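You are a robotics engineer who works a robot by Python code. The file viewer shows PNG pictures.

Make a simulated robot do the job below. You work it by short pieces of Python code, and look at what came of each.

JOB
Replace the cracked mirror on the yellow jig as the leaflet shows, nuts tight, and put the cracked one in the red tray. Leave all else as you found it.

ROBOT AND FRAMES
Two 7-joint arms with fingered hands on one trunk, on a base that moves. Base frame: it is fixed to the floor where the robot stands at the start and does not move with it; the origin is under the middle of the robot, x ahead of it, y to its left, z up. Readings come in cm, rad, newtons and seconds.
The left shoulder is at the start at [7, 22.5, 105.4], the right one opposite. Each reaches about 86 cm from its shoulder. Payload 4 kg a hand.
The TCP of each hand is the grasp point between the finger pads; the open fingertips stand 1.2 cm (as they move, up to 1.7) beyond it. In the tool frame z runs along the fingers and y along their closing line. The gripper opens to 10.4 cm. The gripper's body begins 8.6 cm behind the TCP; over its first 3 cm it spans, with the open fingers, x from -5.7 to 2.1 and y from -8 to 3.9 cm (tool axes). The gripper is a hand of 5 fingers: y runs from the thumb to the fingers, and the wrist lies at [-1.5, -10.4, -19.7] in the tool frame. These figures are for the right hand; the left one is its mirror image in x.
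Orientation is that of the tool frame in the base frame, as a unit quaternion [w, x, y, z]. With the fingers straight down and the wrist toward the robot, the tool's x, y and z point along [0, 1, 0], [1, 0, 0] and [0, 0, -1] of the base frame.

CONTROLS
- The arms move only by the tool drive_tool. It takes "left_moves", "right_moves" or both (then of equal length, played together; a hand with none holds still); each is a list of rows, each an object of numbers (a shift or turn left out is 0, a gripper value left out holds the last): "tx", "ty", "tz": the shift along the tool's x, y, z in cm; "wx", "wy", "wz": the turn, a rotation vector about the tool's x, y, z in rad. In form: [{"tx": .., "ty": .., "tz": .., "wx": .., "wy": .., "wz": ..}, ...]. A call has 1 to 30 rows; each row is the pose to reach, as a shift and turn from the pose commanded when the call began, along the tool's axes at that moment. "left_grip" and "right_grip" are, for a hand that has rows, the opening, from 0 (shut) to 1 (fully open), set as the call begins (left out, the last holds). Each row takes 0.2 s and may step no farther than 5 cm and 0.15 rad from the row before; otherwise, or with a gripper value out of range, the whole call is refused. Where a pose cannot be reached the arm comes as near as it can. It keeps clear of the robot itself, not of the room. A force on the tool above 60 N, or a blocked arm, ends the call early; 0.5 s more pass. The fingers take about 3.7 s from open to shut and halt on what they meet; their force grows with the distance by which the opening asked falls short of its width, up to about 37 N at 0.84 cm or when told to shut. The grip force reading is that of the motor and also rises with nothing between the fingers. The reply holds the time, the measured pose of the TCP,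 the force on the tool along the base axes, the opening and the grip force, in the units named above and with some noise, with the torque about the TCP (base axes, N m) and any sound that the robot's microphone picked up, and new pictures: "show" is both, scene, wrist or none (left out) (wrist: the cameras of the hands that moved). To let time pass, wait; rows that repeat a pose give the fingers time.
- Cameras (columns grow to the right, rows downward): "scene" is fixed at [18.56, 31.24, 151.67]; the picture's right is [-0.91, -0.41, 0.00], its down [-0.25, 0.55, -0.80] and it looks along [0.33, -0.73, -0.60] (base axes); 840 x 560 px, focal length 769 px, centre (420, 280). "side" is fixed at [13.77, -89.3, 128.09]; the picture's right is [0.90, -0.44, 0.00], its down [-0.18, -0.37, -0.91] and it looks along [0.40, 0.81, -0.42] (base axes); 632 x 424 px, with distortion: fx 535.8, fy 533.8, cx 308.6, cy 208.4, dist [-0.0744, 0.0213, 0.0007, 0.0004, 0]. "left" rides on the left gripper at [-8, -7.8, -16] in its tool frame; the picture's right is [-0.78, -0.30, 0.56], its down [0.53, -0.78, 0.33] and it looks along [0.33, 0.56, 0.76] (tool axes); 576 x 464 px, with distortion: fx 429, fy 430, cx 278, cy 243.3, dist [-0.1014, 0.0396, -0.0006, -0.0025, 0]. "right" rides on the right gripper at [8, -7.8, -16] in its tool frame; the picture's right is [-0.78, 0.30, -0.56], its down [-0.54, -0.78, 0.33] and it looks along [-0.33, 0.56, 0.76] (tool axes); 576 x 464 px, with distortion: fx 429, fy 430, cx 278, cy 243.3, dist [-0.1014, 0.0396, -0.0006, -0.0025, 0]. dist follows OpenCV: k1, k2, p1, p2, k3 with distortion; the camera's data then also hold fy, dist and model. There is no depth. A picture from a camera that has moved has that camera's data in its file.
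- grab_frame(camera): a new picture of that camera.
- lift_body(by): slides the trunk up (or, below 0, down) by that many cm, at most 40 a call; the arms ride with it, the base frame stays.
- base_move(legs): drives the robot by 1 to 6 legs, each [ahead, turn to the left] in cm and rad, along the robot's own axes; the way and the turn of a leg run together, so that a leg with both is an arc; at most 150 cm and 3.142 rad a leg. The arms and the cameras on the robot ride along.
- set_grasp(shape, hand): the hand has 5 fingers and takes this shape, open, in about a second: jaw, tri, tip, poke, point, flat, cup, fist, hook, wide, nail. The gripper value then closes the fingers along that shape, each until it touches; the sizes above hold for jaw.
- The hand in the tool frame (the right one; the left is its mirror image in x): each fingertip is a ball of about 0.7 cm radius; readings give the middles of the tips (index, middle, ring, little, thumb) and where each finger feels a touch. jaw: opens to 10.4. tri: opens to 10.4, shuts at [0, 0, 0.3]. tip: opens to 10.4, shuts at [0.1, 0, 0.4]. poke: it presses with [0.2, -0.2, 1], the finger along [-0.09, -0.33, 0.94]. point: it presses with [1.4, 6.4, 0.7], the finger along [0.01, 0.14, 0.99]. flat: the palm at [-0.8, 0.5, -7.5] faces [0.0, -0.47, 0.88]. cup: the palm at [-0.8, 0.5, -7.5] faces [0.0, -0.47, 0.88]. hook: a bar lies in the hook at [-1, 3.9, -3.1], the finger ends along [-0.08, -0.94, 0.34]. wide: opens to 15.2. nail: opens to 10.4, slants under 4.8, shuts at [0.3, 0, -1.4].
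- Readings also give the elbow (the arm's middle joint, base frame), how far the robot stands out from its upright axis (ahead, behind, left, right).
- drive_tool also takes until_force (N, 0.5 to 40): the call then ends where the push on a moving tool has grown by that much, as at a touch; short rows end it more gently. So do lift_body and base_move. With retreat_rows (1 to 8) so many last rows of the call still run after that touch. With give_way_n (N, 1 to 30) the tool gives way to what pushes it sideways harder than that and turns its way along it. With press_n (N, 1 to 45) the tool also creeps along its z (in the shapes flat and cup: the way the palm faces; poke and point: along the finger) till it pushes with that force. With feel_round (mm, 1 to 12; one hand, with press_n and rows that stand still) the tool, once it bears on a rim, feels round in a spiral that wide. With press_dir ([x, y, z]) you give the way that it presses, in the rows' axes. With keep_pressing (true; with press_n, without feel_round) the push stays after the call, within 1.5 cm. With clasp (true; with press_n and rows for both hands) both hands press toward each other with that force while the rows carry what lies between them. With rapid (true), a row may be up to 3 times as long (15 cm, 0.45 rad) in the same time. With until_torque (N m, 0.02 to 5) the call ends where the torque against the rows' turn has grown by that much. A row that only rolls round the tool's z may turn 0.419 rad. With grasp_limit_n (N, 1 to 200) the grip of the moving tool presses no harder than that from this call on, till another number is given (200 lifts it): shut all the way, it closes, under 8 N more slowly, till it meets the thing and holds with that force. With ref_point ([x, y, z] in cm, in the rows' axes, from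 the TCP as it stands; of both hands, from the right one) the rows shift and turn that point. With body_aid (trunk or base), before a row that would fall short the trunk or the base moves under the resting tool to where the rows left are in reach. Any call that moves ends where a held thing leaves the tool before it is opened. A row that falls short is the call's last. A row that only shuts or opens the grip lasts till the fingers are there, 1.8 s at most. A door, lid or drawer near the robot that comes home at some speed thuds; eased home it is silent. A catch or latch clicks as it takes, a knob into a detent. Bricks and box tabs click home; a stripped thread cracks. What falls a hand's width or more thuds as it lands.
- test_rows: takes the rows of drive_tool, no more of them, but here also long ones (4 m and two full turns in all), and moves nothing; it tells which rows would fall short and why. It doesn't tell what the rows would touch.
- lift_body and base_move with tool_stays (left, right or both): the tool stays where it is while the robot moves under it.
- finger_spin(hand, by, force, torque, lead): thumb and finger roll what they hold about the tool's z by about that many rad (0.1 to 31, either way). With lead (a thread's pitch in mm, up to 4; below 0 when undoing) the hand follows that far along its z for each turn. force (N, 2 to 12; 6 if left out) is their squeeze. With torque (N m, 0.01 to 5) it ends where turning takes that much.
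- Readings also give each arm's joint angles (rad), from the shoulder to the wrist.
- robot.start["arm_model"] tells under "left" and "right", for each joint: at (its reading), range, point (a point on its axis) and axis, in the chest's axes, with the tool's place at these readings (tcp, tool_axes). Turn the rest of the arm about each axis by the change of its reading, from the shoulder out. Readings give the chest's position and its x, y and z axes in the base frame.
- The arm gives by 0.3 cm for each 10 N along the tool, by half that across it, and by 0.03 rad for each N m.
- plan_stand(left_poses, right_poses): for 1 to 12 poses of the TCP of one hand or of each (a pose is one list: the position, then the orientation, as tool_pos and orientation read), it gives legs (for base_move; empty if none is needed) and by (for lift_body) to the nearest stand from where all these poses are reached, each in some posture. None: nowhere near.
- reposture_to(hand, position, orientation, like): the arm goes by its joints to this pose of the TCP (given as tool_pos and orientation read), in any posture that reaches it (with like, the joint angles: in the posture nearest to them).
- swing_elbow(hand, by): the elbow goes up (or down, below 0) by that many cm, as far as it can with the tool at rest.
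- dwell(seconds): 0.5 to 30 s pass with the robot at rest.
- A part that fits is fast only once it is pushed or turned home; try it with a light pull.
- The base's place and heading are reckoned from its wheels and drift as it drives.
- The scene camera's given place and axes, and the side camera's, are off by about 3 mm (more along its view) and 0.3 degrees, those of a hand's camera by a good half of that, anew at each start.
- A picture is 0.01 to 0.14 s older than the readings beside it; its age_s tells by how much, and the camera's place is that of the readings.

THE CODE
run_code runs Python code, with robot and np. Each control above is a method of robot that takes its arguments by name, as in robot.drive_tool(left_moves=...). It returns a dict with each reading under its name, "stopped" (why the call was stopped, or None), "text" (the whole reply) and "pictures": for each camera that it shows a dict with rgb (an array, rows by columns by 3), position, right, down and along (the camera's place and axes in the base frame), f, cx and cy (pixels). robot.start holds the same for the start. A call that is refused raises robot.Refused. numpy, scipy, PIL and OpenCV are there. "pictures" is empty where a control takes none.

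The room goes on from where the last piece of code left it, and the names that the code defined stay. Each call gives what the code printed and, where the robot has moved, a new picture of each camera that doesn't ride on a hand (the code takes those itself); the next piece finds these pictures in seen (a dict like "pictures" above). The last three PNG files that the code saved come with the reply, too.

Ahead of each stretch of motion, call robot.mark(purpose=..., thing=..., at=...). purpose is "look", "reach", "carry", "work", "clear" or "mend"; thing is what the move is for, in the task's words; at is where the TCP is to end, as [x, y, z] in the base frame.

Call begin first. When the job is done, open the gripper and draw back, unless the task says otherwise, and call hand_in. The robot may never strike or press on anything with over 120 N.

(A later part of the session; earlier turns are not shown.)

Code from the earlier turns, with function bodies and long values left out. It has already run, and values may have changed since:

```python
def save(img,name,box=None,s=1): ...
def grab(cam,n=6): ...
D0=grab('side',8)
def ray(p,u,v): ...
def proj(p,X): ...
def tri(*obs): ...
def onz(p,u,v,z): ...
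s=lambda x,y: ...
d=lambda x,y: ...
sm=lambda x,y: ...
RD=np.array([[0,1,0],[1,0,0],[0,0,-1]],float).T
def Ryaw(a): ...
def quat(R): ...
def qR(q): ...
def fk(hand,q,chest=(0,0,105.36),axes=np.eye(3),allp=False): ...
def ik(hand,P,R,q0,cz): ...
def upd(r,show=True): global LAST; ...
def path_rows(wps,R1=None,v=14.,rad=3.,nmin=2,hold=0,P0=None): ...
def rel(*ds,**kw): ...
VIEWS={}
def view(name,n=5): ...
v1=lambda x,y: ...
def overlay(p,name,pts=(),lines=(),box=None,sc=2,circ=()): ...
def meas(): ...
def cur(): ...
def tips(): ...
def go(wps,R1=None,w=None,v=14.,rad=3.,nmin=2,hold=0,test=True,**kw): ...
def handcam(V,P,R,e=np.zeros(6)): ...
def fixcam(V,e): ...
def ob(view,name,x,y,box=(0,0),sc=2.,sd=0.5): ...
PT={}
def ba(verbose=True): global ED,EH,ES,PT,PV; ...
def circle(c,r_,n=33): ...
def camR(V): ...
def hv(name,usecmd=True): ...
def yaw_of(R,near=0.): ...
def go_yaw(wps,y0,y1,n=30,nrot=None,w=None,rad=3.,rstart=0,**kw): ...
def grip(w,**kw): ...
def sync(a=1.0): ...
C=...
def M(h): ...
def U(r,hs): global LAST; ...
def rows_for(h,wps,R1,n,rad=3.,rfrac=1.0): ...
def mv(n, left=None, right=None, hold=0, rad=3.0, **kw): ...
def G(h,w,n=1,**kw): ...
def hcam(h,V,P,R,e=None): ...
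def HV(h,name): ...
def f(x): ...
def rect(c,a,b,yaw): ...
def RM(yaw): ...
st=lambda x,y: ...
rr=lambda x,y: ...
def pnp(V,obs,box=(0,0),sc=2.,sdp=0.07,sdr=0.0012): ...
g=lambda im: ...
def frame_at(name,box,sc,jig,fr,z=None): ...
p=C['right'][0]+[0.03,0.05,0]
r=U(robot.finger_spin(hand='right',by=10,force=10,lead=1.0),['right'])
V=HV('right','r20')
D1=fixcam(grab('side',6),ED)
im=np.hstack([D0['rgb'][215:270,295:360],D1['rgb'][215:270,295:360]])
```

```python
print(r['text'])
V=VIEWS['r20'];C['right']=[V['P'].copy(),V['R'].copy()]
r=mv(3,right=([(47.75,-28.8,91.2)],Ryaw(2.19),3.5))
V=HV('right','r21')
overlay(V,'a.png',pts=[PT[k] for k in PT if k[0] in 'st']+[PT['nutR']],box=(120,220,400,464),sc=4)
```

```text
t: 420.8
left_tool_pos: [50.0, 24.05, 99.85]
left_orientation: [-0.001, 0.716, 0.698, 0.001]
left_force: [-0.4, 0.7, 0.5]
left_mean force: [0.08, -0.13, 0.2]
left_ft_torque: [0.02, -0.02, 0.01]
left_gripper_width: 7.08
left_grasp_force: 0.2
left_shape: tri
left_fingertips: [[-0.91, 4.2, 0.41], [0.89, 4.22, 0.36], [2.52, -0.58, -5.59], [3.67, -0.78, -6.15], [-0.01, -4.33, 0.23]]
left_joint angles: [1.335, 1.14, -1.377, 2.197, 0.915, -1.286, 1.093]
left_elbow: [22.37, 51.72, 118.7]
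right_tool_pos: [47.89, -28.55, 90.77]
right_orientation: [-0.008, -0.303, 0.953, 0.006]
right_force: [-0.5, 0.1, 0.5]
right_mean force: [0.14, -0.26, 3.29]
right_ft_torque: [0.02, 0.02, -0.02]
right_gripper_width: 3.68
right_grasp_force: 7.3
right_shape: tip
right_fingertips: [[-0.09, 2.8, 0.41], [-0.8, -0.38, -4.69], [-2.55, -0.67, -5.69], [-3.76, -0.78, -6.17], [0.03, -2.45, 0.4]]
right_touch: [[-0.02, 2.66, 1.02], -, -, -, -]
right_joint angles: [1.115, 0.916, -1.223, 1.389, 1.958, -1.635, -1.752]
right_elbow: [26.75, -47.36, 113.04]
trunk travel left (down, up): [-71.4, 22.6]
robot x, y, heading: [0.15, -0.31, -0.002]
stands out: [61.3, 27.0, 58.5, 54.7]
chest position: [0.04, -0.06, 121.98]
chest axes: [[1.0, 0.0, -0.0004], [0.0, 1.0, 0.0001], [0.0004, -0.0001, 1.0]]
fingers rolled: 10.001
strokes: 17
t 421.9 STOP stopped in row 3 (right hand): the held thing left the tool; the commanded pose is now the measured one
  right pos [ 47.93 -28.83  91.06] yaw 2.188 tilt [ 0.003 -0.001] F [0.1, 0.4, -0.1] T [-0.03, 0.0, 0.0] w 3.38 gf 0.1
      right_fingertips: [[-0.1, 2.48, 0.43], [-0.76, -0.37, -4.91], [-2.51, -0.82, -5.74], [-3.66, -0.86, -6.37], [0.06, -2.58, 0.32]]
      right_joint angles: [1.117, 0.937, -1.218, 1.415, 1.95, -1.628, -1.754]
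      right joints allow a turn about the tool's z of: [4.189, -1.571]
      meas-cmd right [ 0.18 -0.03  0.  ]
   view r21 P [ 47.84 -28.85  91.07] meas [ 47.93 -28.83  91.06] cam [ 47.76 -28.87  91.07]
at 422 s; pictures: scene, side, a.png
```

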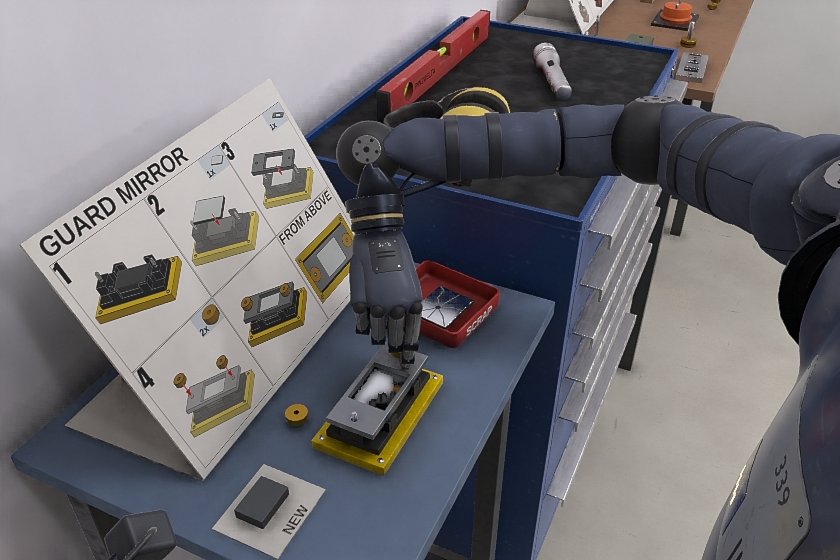

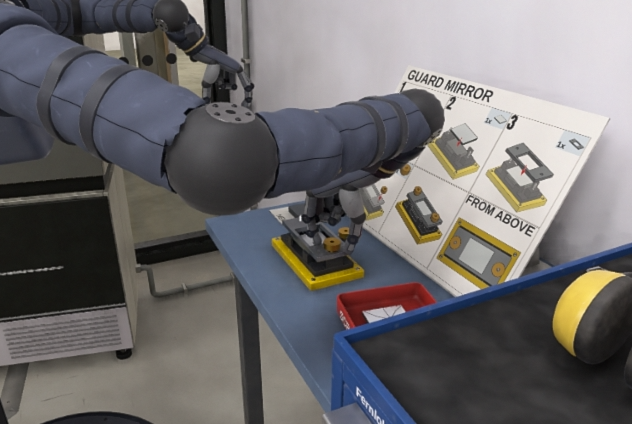

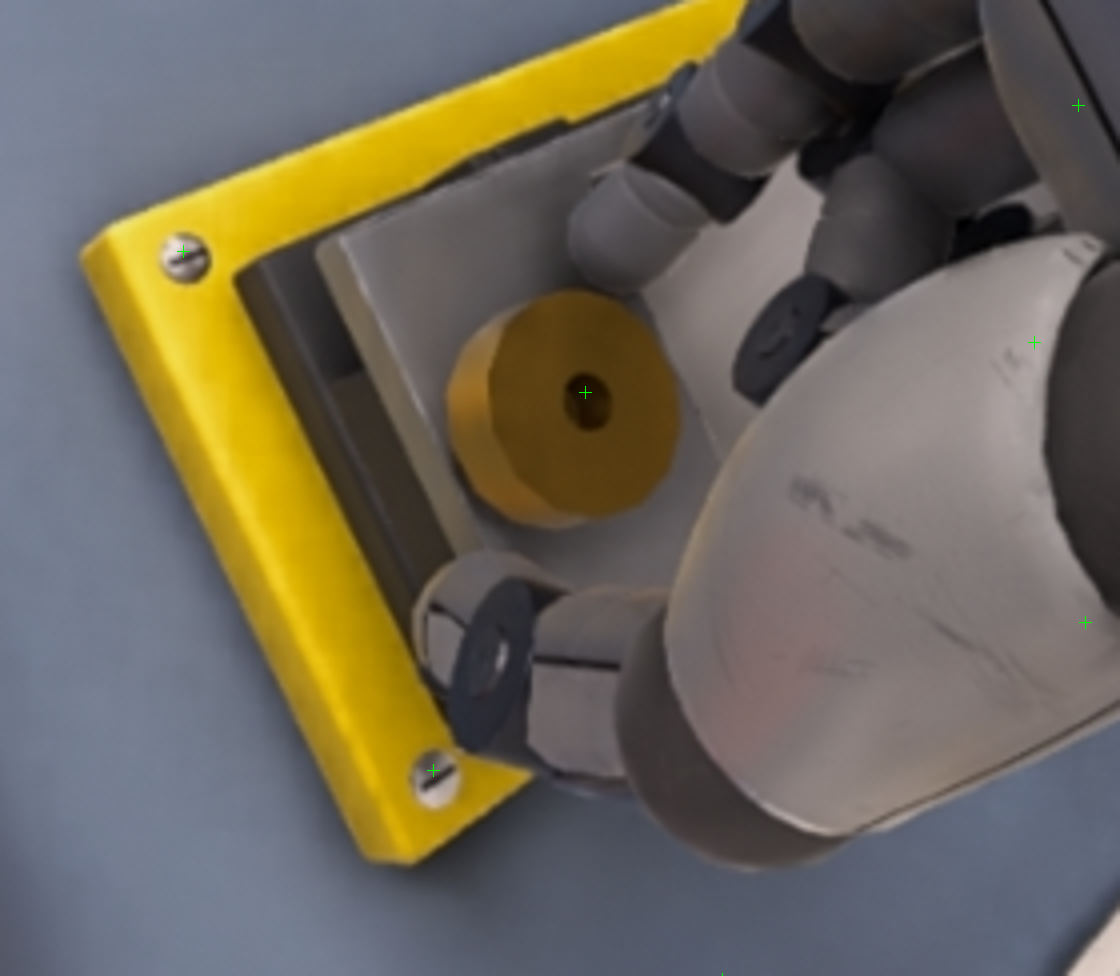

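```python
from scipy.ndimage import map_coordinates
def nutphase(V,c0,N=(12,14,16,18,20)):
    im=V['f32'];gold=(im[...,0]-im[...,2])/(im.sum(-1)+10)
    uv=proj(V,c0)[0];sub=im.sum(-1);yy,xx=np.mgrid[:sub.shape[0],:sub.shape[1]]
    th=np.linspace(0,2*np.pi,360,endpoint=False);rs=np.linspace(0.95,1.6,66);R_=[]
    camd=V['position'][:2]-c0[:2];a0=np.arctan2(camd[1],camd[0]);keep=np.cos(th-a0)<-0.05
    for t in th[keep]:
        q=proj(V,c0+np.outer(rs,[np.cos(t),np.sin(t),0]))-0.5;g_=map_coordinates(gold,[q[:,1],q[:,0]],order=3)
        g_=(g_-g_[-6:].mean())/(g_[:6].mean()-g_[-6:].mean());R_.append(rs[0]+np.clip(g_,0,1).sum()*0.01)
    R_=np.array(R_);t=th[keep];out={}
    for n in N:
        A=np.c_[np.ones_like(t),np.cos(t),np.sin(t),np.cos(2*t),np.sin(2*t),np.cos(n*t),np.sin(n*t)];x=np.linalg.lstsq(A,R_,rcond=None)[0]
        out[n]=(round(float(np.hypot(x[5],x[6])),4),round(float(np.arctan2(x[6],x[5])/n),3))
    return out
print('r20',nutphase(VIEWS['r20'],PT['nutR']));print('r21',nutphase(VIEWS['r21'],PT['nutR']))
for k in ('v1','v4','v5','v8'): print(k,nutphase(handcam(VIEWS[k],*PV[k],EH),PT['nutR']))
V=VIEWS['r21'];C['right']=[np.array([47.8,-28.82,91.07]),Ryaw(2.188)]
r=mv(1,right=([(47.76,-28.83,91.1)],None,0),hold=4,grasp_limit_n=14)
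V=HV('right','r22');print(nutphase(V,PT['nutR']))
def twist(h,ang,n,**kw):
    rows=[dict(wz=float(ang*(k+1)/n)) for k in range(n)]
    r=U(robot.drive_tool(**{h+'_moves':rows},**kw),[h]);C[h][1]=Ryaw(yaw_of(M(h)[1]));return r
r=twist('right',0.6,15,until_torque=0.15)
V=HV('right','r23');print(nutphase(V,PT['nutR']))
im=np.hstack([VIEWS[k]['rgb'][260:400,200:330] for k in('r22','r23')]);save(im,'a.png',None,5.5)
```

```text
r20 {12: (0.0029, -0.181), 14: (0.0096, 0.013), 16: (0.0018, -0.028), 18: (0.0002, -0.125), 20: (0.0003, -0.05)}
r21 {12: (0.002, 0.138), 14: (0.0113, -0.055), 16: (0.0027, -0.008), 18: (0.0004, -0.154), 20: (0.0017, 0.047)}
v1 {12: (0.0025, 0.015), 14: (0.0071, -0.025), 16: (0.002, -0.11), 18: (0.0018, -0.127), 20: (0.0007, -0.102)}
v4 {12: (0.0043, 0.057), 14: (0.0088, -0.008), 16: (0.0043, -0.191), 18: (0.0042, -0.112), 20: (0.0028, -0.018)}
v5 {12: (0.0029, -0.169), 14: (0.0085, -0.027), 16: (0.0009, -0.053), 18: (0.0016, -0.016), 20: (0.0005, -0.111)}
v8 {12: (0.0014, 0.187), 14: (0.0102, -0.011), 16: (0.0007, 0.024), 18: (0.0016, -0.022), 20: (0.0009, 0.015)}
t 423.9  
  right pos [ 47.9  -28.8   91.05] yaw 2.188 tilt [ 0.003 -0.001] F [1.2, 1.6, 0.9] T [0.03, 0.01, -0.05] w 1.71 gf 13.9
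      right_mean force: [1.26, 0.71, -0.09]
      right_fingertips: [[-0.01, 1.51, 0.42], [-0.86, -0.34, -5.73], [-2.49, -0.62, -6.36], [-3.64, -0.63, -7.06], [-0.01, -1.7, 0.4]]
      right_touch: [[0.0, 1.27, 0.36], -, -, -, [-0.21, -1.19, 0.27]]
      right_joint angles: [1.115, 0.937, -1.218, 1.417, 1.951, -1.627, -1.754]
      right joints allow a turn about the tool's z of: [4.189, -1.571]
      meas-cmd right [ 0.14  0.03 -0.05]
   view r22 P [ 47.82 -28.82  91.06] meas [ 47.9  -28.8   91.05] cam [ 47.73 -28.84  91.06]
{12: (0.0037, -0.216), 14: (0.0098, -0.054), 16: (0.0013, -0.018), 18: (0.0008, -0.153), 20: (0.0021, -0.058)}
t 426.5 STOP stopped in row 8 (right hand): the torque grew by the amount asked; the commanded pose is now the measured one
  right pos [ 47.53 -28.92  91.06] yaw 1.915 tilt [0.008 0.003] F [-0.6, 0.3, 0.0] T [0.01, 0.01, 0.17] w 1.73 gf 13.7
      right_fingertips: [[-0.01, 1.51, 0.42], [-0.92, -0.19, -5.93], [-2.53, -0.34, -6.48], [-3.64, -0.48, -7.05], [-0.24, -1.59, 0.32]]
      right_touch: [[-0.03, 1.22, 0.38], -, -, -, [-0.33, -1.15, 0.31]]
      right_joint angles: [1.059, 1.021, -1.176, 1.501, 1.972, -1.459, -1.539]
      right joints allow a turn about the tool's z of: [3.84, -1.92]
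   view r23 P [ 47.55 -28.88  91.11] meas [ 47.53 -28.92  91.06] cam [ 47.56 -28.83  91.16]
{12: (0.0061, -0.21), 14: (0.0087, -0.012), 16: (0.0029, 0.064), 18: (0.0057, -0.03), 20: (0.0051, -0.136)}
at 427 s; pictures: scene, side, a.png
```

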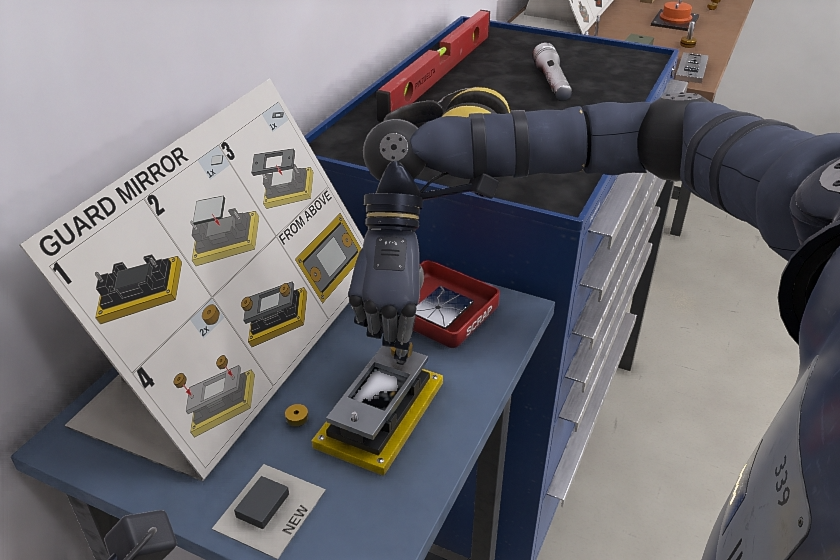

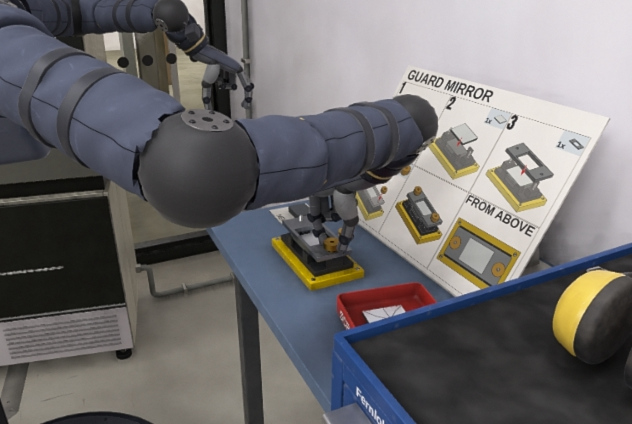

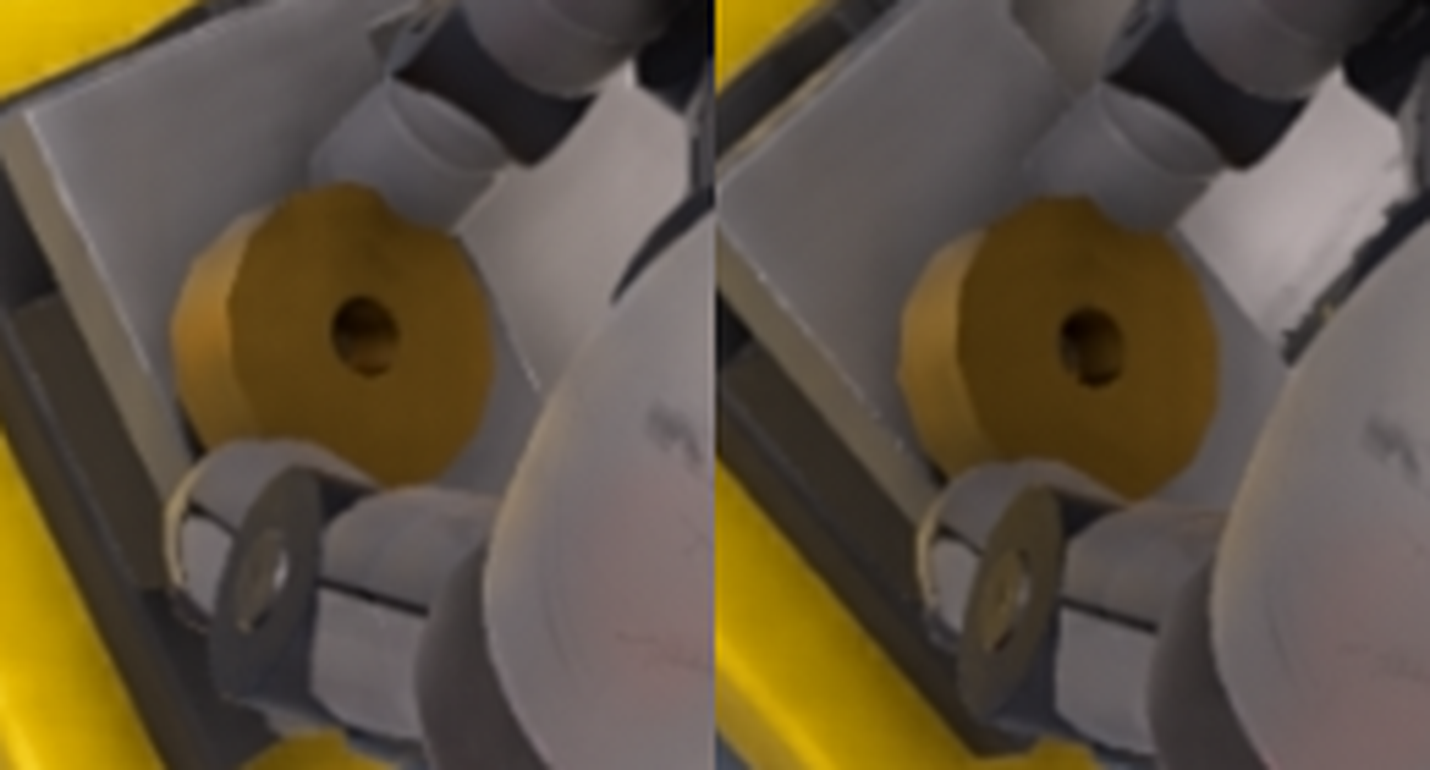

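```python
def nutphase2(V,c0):
    c=np.array(c0,float)
    for it in range(3):
        g=np.mgrid[-0.6:0.601:0.02,-0.6:0.601:0.02].reshape(2,-1).T;g=g[np.hypot(*g.T)<0.6]
        q=proj(V,c+np.c_[g,np.zeros(len(g))])-0.5;b=map_coordinates(V['f32'].sum(-1),[q[:,1],q[:,0]],order=1)
        m=b<0.86*np.median(b);c[:2]+=g[m].mean(0)
    return nutphase(V,c,(14,))[14],(c-c0).round(2)
for k in ('r20','r21','r22','r23'): print(k,nutphase2(VIEWS[k],PT['nutR']))
for k in ('v1','v4','v5','v8'): print(k,nutphase2(handcam(VIEWS[k],*PV[k],EH),PT['nutR']))
for k in ('v1','v2','v3'): print('L',k,nutphase2(handcam(VIEWS[k],*PV[k],EH),PT['nutL']))
V=VIEWS['r23'];C['right']=[V['P'].copy(),V['R'].copy()]
robot.mark(purpose='clear',thing='right nut',at=[47.6,-28.9,95])
r=G('right',3.6)
V=HV('right','r24');print(nutphase2(V,PT['nutR']))
robot.mark(purpose='reach',thing='left nut',at=[56.19,-18.47,86.35])
p=C['right'][0].copy()
r=mv(21,right=([(p[0],p[1],96),(56.2,-18.47,96),(56.2,-18.47,89.5)],RD,None),rad=3)
V=HV('right','r25');T=V['P']+V['tips']@V['R'].T
overlay(V,'a.png',pts=[PT[k] for k in PT if k[0] in 'stc'],circ=[(T[0],.7),(T[4],.8)],box=(0,150,400,464),sc=3.3)
S1=fixcam(grab('scene',6),ES);overlay(S1,'c.png',box=(290,320,470,490),sc=6)
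```

```text
r20 ((0.0098, -0.011), array([-0.05, -0.02,  0.  ]))
r21 ((0.0113, 0.002), array([ 0.1 , -0.02,  0.  ]))
r22 ((0.0074, -0.021), array([ 0.06, -0.04,  0.  ]))
r23 ((0.0105, -0.014), array([-0.06, -0.04,  0.  ]))
v1 ((0.0071, -0.025), array([ 0.01, -0.01,  0.  ]))
v4 ((0.0087, -0.005), array([0.  , 0.01, 0.  ]))
v5 ((0.0085, -0.014), array([-0.02,  0.02,  0.  ]))
v8 ((0.0101, -0.012), array([ 0., -0.,  0.]))
L v1 ((0.0256, 0.045), array([ 0.02, -0.01,  0.  ]))
L v2 ((0.0096, -0.028), array([ 0.01, -0.02,  0.  ]))
L v3 ((0.0109, -0.019), array([-0.01, -0.01,  0.  ]))
t 428.0  
  right pos [ 47.52 -28.93  91.06] yaw 1.908 tilt [0.008 0.003] F [-0.4, -0.7, -0.8] T [-0.02, 0.0, -0.02] w 3.69 gf 0.0
      right_mean force: [-0.01, 0.0, -0.19]
      right_fingertips: [[-0.13, 2.52, 0.33], [-0.89, -0.43, -4.82], [-2.46, -0.62, -5.67], [-3.7, -0.89, -6.37], [0.03, -2.58, 0.33]]
      right_joint angles: [1.058, 1.023, -1.176, 1.503, 1.972, -1.457, -1.534]
      right joints allow a turn about the tool's z of: [3.84, -1.92]
   view r24 P [ 47.52 -28.89  91.02] meas [ 47.52 -28.93  91.06] cam [ 47.52 -28.85  90.99]
((0.0099, -0.002), array([-0.11, -0.1 ,  0.  ]))
t 432.7  
  right pos [ 56.33 -18.48  89.49] yaw -0.006 tilt [ 0.001 -0.001] F [-0.2, 0.1, 0.7] T [-0.02, 0.0, 0.01] w 3.69 gf 0.0
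      right_fingertips: [[-0.13, 2.52, 0.33], [-0.87, -0.48, -4.73], [-2.5, -0.73, -5.66], [-3.58, -0.78, -6.12], [0.03, -2.58, 0.33]]
      right_joint angles: [1.018, 0.815, -1.265, 1.883, 0.614, -1.251, 1.11]
      right joints allow a turn about the tool's z of: [2.094, -3.665]
      meas-cmd right [ 0.13 -0.01 -0.01]
   view r25 P [ 56.32 -18.52  89.44] meas [ 56.33 -18.48  89.49] cam [ 56.32 -18.56  89.39]
at 433 s; pictures: scene, side, a.png, c.png
```

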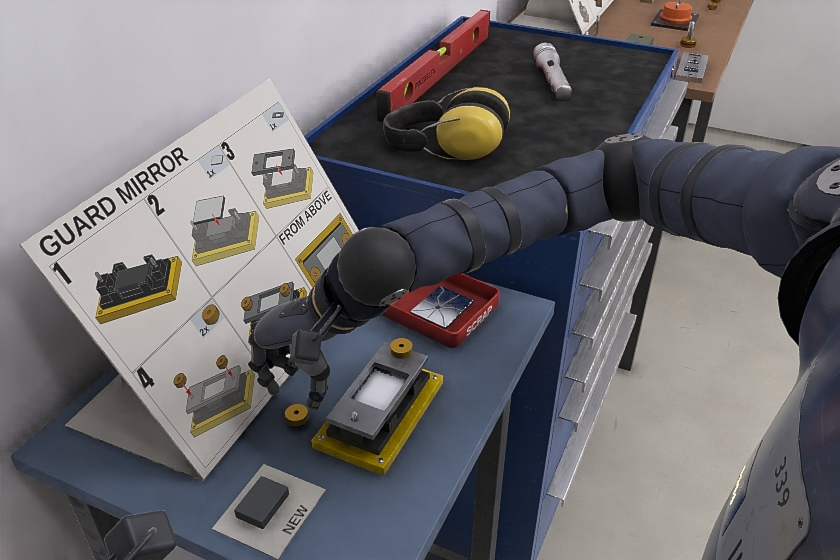

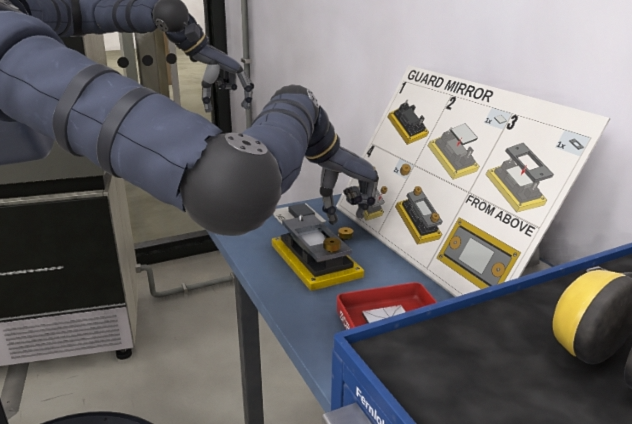

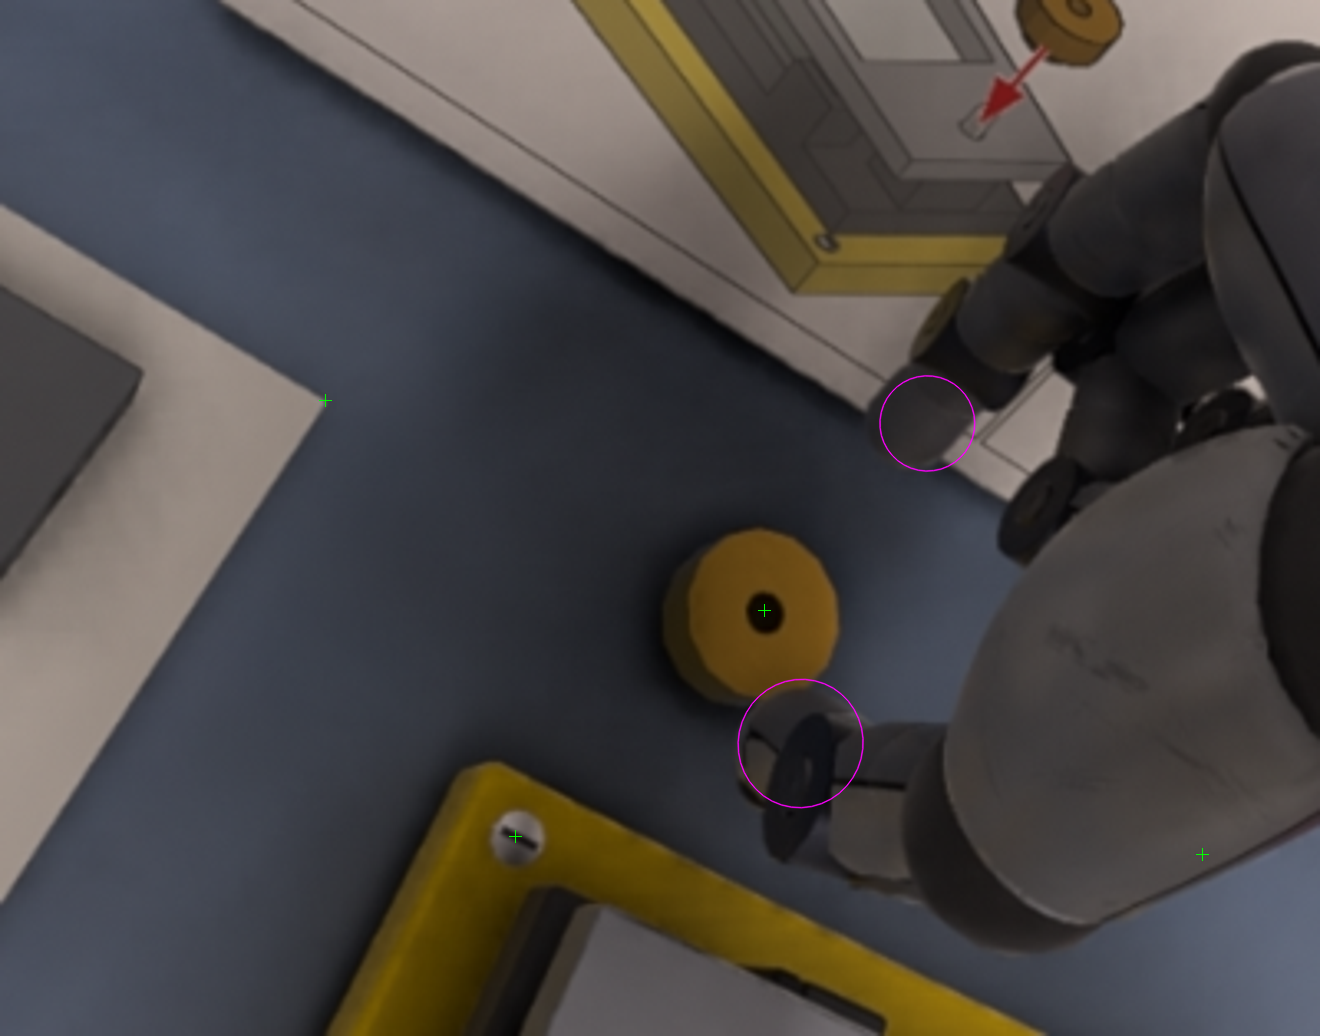

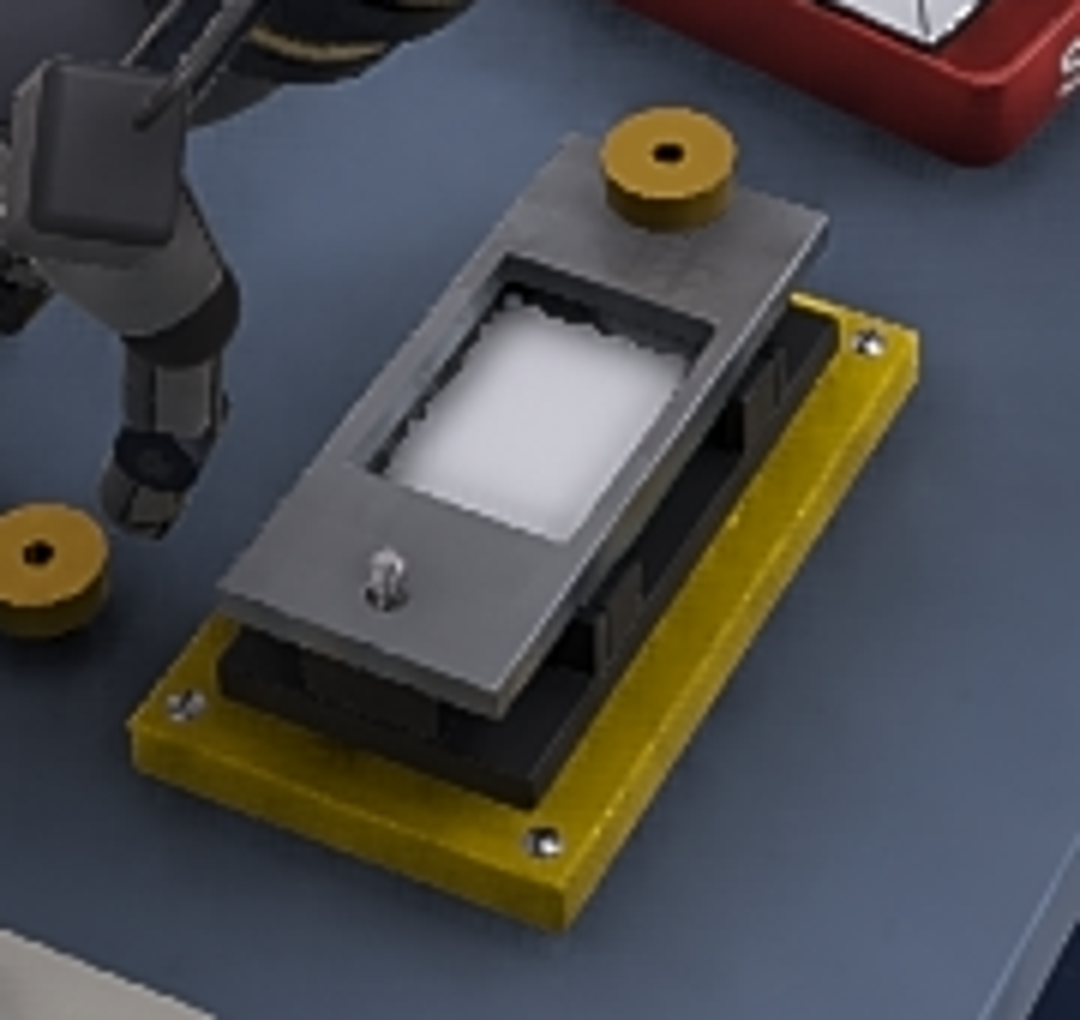

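```python
C['right'][0]=np.array([56.31,-18.49,89.47])
r=mv(6,right=([(56.18,-18.48,86.33)],None,None),until_force=3)
assert not r['stopped']
r=G('right',0,n=4,grasp_limit_n=8)
V=HV('right','r26');overlay(V,'b.png',pts=[PT[k] for k in PT if k[0] in 'stc'],box=(0,150,400,464),sc=3.3)
assert r['right_gripper_width']>1.6 and r['right_grasp_force']>5
robot.mark(purpose='carry',thing='left nut',at=[47.98,-17.65,91.5])
p=C['right'][0].copy()
r=mv(13,right=([(p[0],p[1],95.3),(47.98,-17.68,95.3),(47.98,-17.68,92.9)],None,None),rad=3)
V=HV('right','r27')
overlay(V,'a.png',pts=[PT[k] for k in PT if k[0] in 'sc']+[PT['nutR']],box=(60,150,440,464),sc=3.3)
D1=fixcam(grab('side',6),ED);S1=fixcam(grab('scene',6),ES)
im=np.hstack([D1['rgb'][180:250,270:340],S1['rgb'][365:435,320:390]]);save(im,'c.png',None,10)
```

```text
t 434.6  
  right pos [ 56.11 -18.44  86.31] yaw -0.006 tilt [ 0.003 -0.003] F [0.7, 0.2, 0.6] T [-0.01, -0.02, 0.0] w 3.69 gf 0.1
      right_fingertips: [[-0.13, 2.52, 0.33], [-0.87, -0.48, -4.73], [-2.5, -0.73, -5.66], [-3.58, -0.78, -6.12], [0.03, -2.58, 0.33]]
      right_joint angles: [0.977, 0.803, -1.307, 1.841, 0.557, -1.189, 1.136]
      right joints allow a turn about the tool's z of: [2.269, -3.491]
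      meas-cmd right [-0.07  0.04 -0.02]
t 436.7  
  right pos [ 56.11 -18.45  86.33] yaw -0.006 tilt [ 0.003 -0.003] F [0.2, 0.9, 0.3] T [0.0, 0.03, -0.01] w 1.66 gf 8.0
      right_mean force: [0.09, 0.1, 0.26]
      right_fingertips: [[0.04, 1.48, 0.46], [-0.93, -0.34, -5.6], [-2.35, -0.65, -6.39], [-3.61, -0.69, -6.92], [-0.08, -1.87, 0.32]]
      right_touch: [[0.07, 1.08, 0.31], -, -, -, [-0.05, -1.44, 0.33]]
      right_joint angles: [0.977, 0.803, -1.307, 1.843, 0.557, -1.189, 1.136]
      right joints allow a turn about the tool's z of: [2.269, -3.491]
   view r26 P [ 56.22 -18.49  86.36] meas [ 56.11 -18.45  86.33] cam [ 56.33 -18.52  86.38]
t 439.6  
  right pos [ 47.84 -17.56  93.02] yaw -0.006 tilt [ 0.003 -0.003] F [0.1, 0.1, -0.2] T [0.02, 0.01, -0.01] w 1.73 gf 8.1
      right_fingertips: [[0.04, 1.48, 0.46], [-0.85, -0.25, -5.85], [-2.52, -0.36, -6.61], [-3.69, -0.56, -7.12], [-0.08, -1.87, 0.32]]
      right_touch: [[0.02, 1.03, 0.42], -, -, -, [0.05, -1.41, 0.3]]
      right_joint angles: [1.011, 0.923, -1.269, 2.224, 0.6, -1.433, 1.264]
      right joints allow a turn about the tool's z of: [1.745, -4.014]
      meas-cmd right [-0.14  0.12  0.12]
   view r27 P [ 47.85 -17.57  92.9 ] meas [ 47.84 -17.56  93.02] cam [ 47.87 -17.59  92.79]
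at 440 s; pictures: scene, side, b.png, a.png, c.png
```

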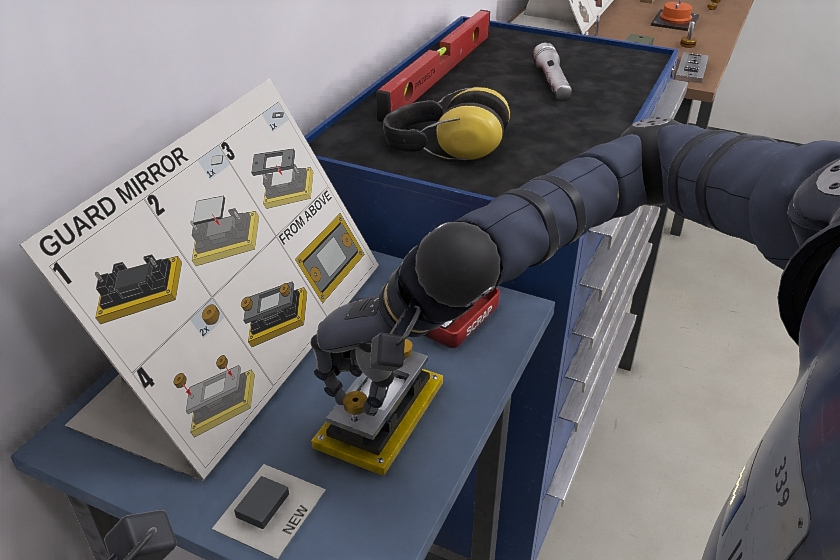

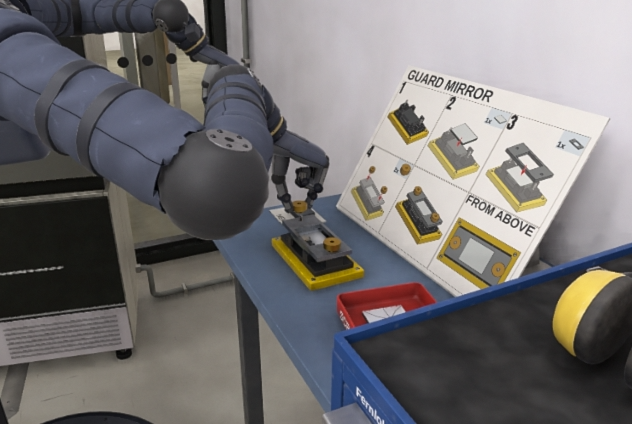

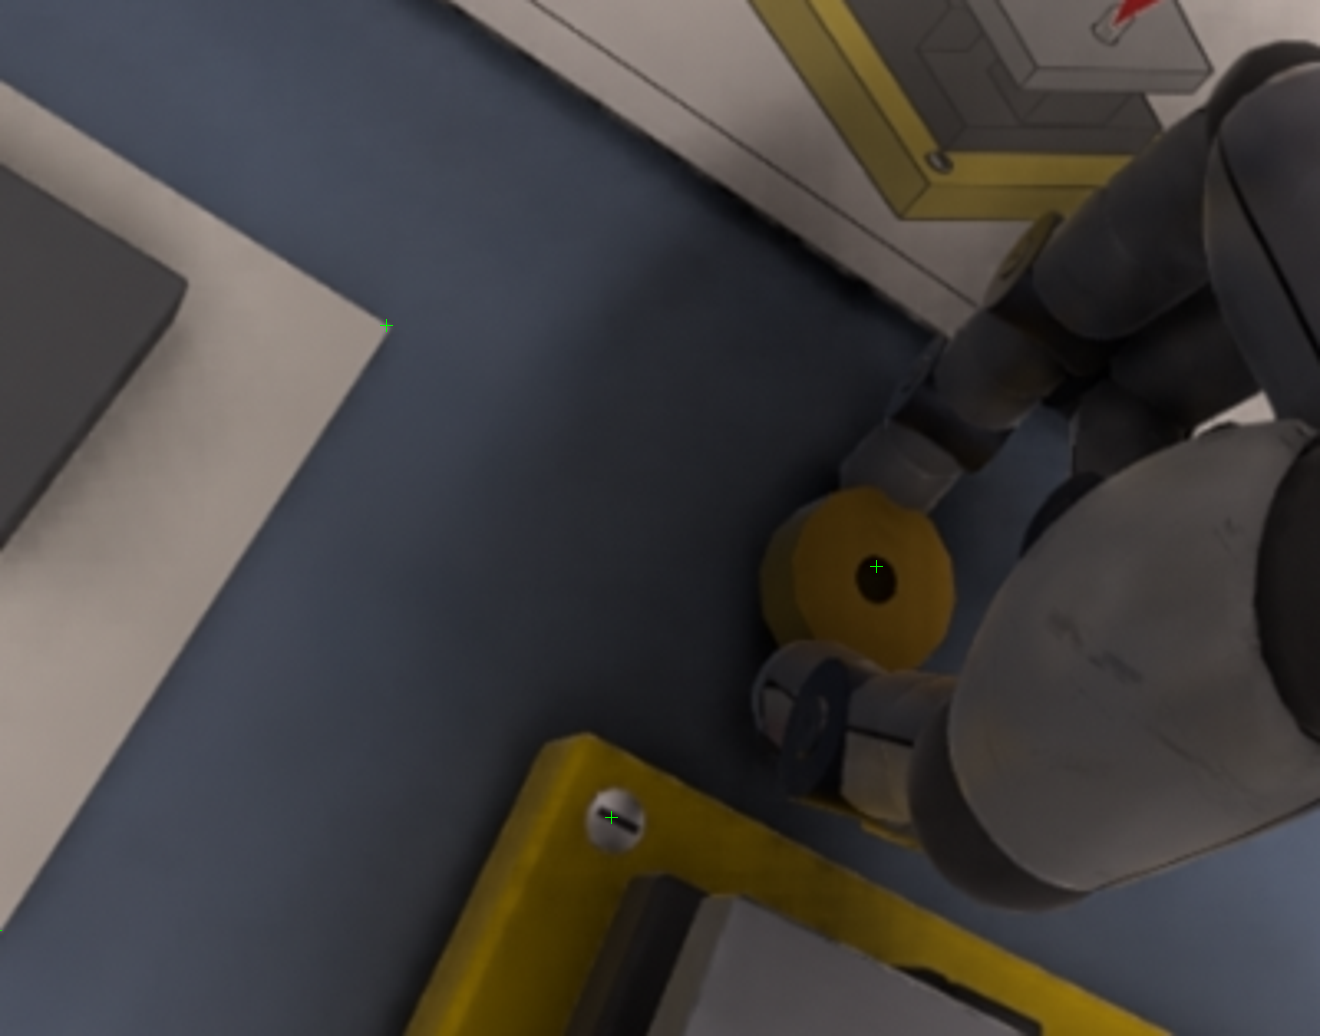

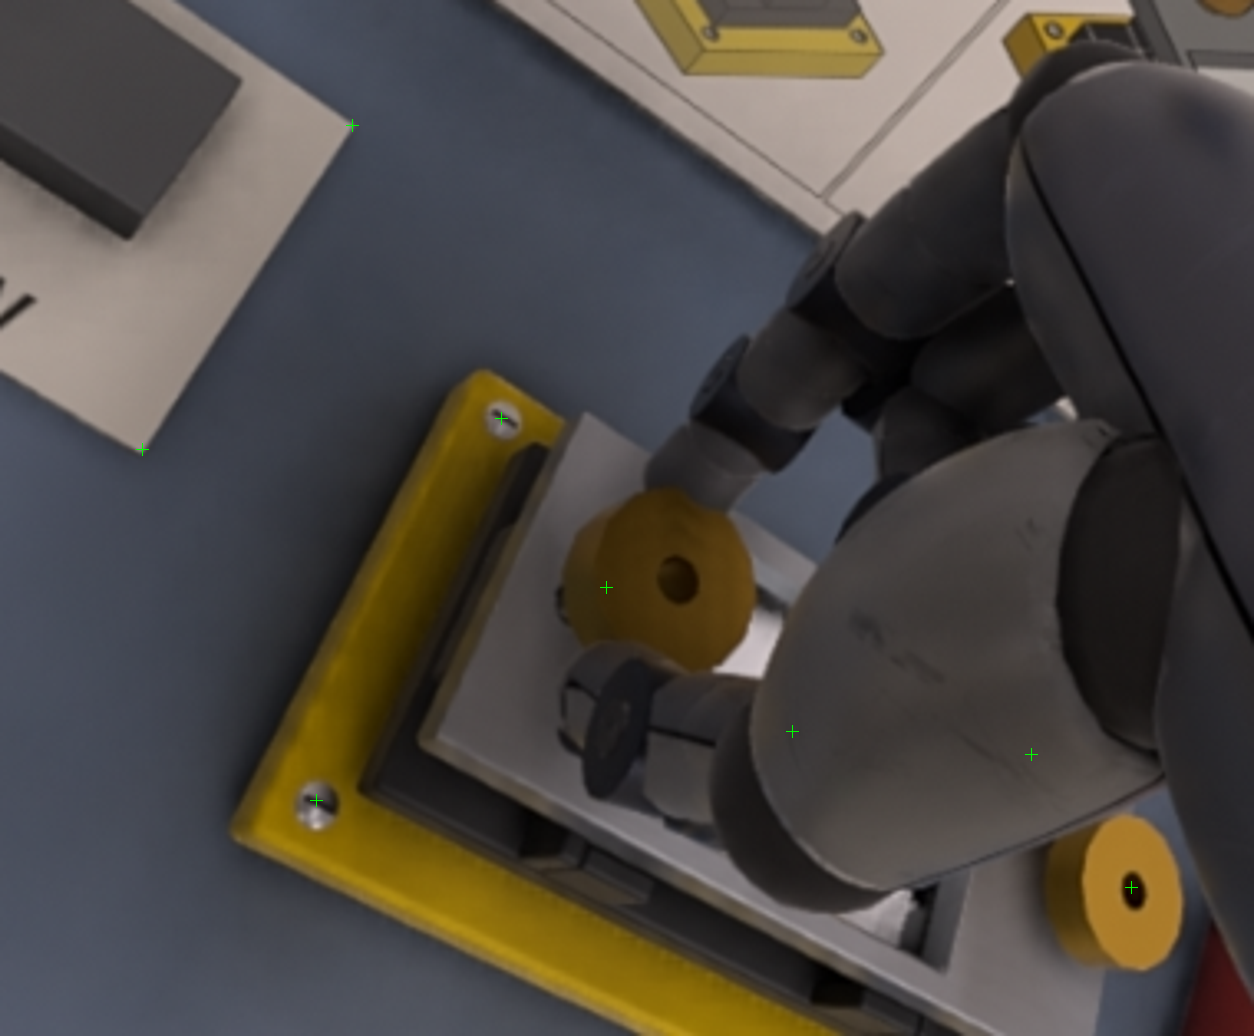

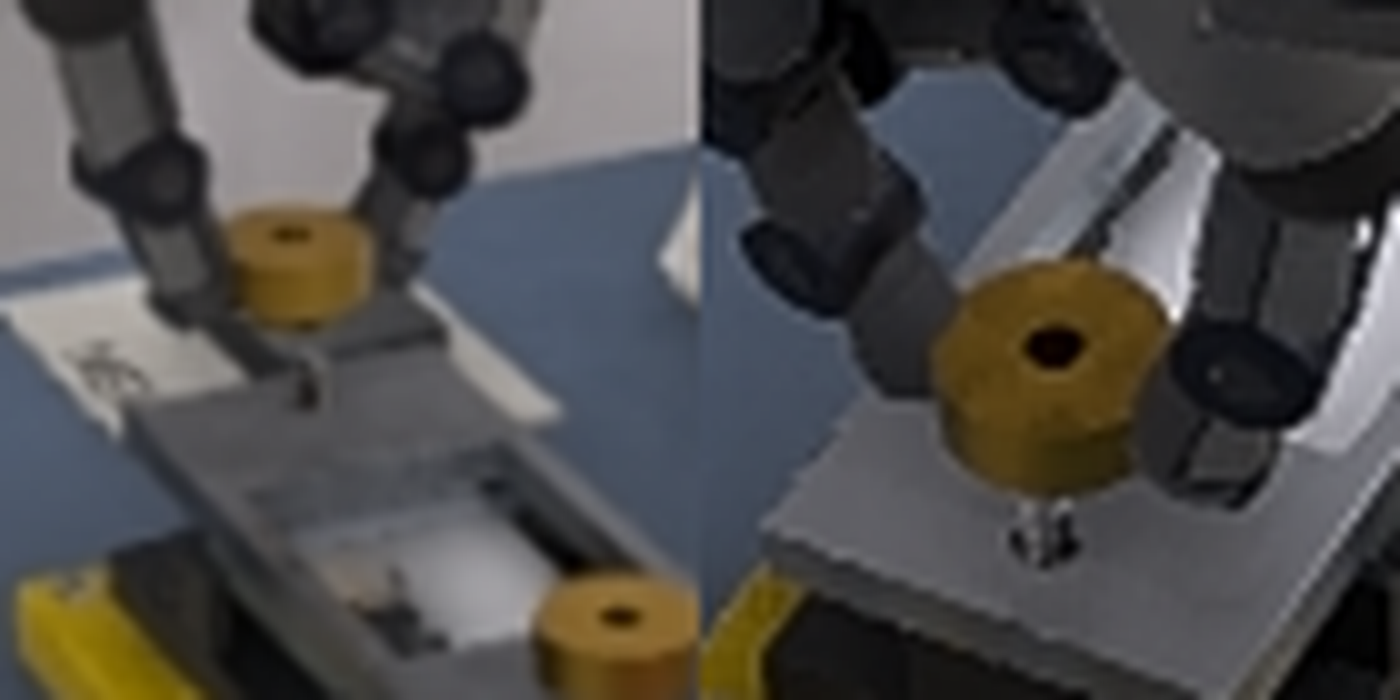

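```python
c27=pnp(VIEWS['r27'],dict(sFL=(503,420),sNL=(317,805),nutR=(1133,890),cFR=(355,125),cNR=(142,454)),(60,150),3.3)
offD=np.array([255+411/9,185+247/9])-proj(D1,PT['nutL'])[0];offS=np.array([290+385/6,320+538/6])-proj(S1,PT['nutL'])[0]
oD=(D1,*(np.array([270+29.0,180+23.3])-offD));oS=(S1,*(np.array([320+35.5,365+34.8])-offS));oH=(c27,60+678/3.3,150+580/3.3)
X,e=tri(oD,oS,oH);print(X,e,tri(oD,oS),tri(oD,oH),onz(*oH,c27['P'][2]),PT['nutL'].round(2))
dl=PT['nutL'][:2]-X[:2];print(dl);assert np.abs(dl).max()<0.45 and max(e)<0.06
p=C['right'][0]+[dl[0],dl[1],0]
r=mv(12,right=([(p[0],p[1],92.55),(p[0],p[1],91.3)],None,None),rad=0.1,until_force=2.5)
V=HV('right','r28')
overlay(V,'a.png',pts=[PT[k] for k in PT if k[0] in 'sc']+[PT['nutR']],box=(60,150,440,464),sc=3.3)
D1=fixcam(grab('side',6),ED);S1=fixcam(grab('scene',6),ES)
im=np.hstack([D1['rgb'][180:250,270:340],S1['rgb'][365:435,320:390]]);save(im,'c.png',None,10)
```

```text
pnp P [ 47.905 -17.55   92.867] res [-0.3  0.2  0.1 -0.7  0.3  0.4 -1.   1.2  0.6 -1.   0.7  0.4 -0.5 -0.1
  0.1 -0.2]
[ 47.7  -17.59  92.83] [0.01, 0.02, 0.01] (array([ 47.7 , -17.58,  92.82]), [0.01, 0.01]) (array([ 47.7 , -17.6 ,  92.84]), [0.01, 0.01]) [ 47.68 -17.58  92.87] [ 47.98 -17.64  91.15]
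[ 0.27516246 -0.05137828]
t 442.2 STOP stopped in row 11 (right hand): the force on the tool changed by as much as was asked; the commanded pose now lies on the row's line, as far along as the tool got
  right pos [ 48.28 -17.67  91.7 ] yaw -0.006 tilt [ 0.003 -0.003] F [-0.7, 2.0, 0.1] T [0.02, 0.0, -0.02] w 1.75 gf 7.4
      right_fingertips: [[-0.01, 1.42, 0.39], [-0.85, -0.25, -5.85], [-2.52, -0.36, -6.61], [-3.69, -0.56, -7.12], [0.09, -1.83, 0.25]]
      right_touch: [[-0.07, 1.02, 0.43], -, -, -, [0.01, -1.41, 0.27]]
      right_joint angles: [0.986, 0.922, -1.279, 2.199, 0.574, -1.401, 1.26]
      right joints allow a turn about the tool's z of: [1.745, -4.014]
      meas-cmd right [0.02 0.06 0.  ]
   view r28 P [ 48.25 -17.67  91.6 ] meas [ 48.28 -17.67  91.7 ] cam [ 48.22 -17.68  91.5 ]
at 442 s; pictures: scene, side, a.png, c.png
```

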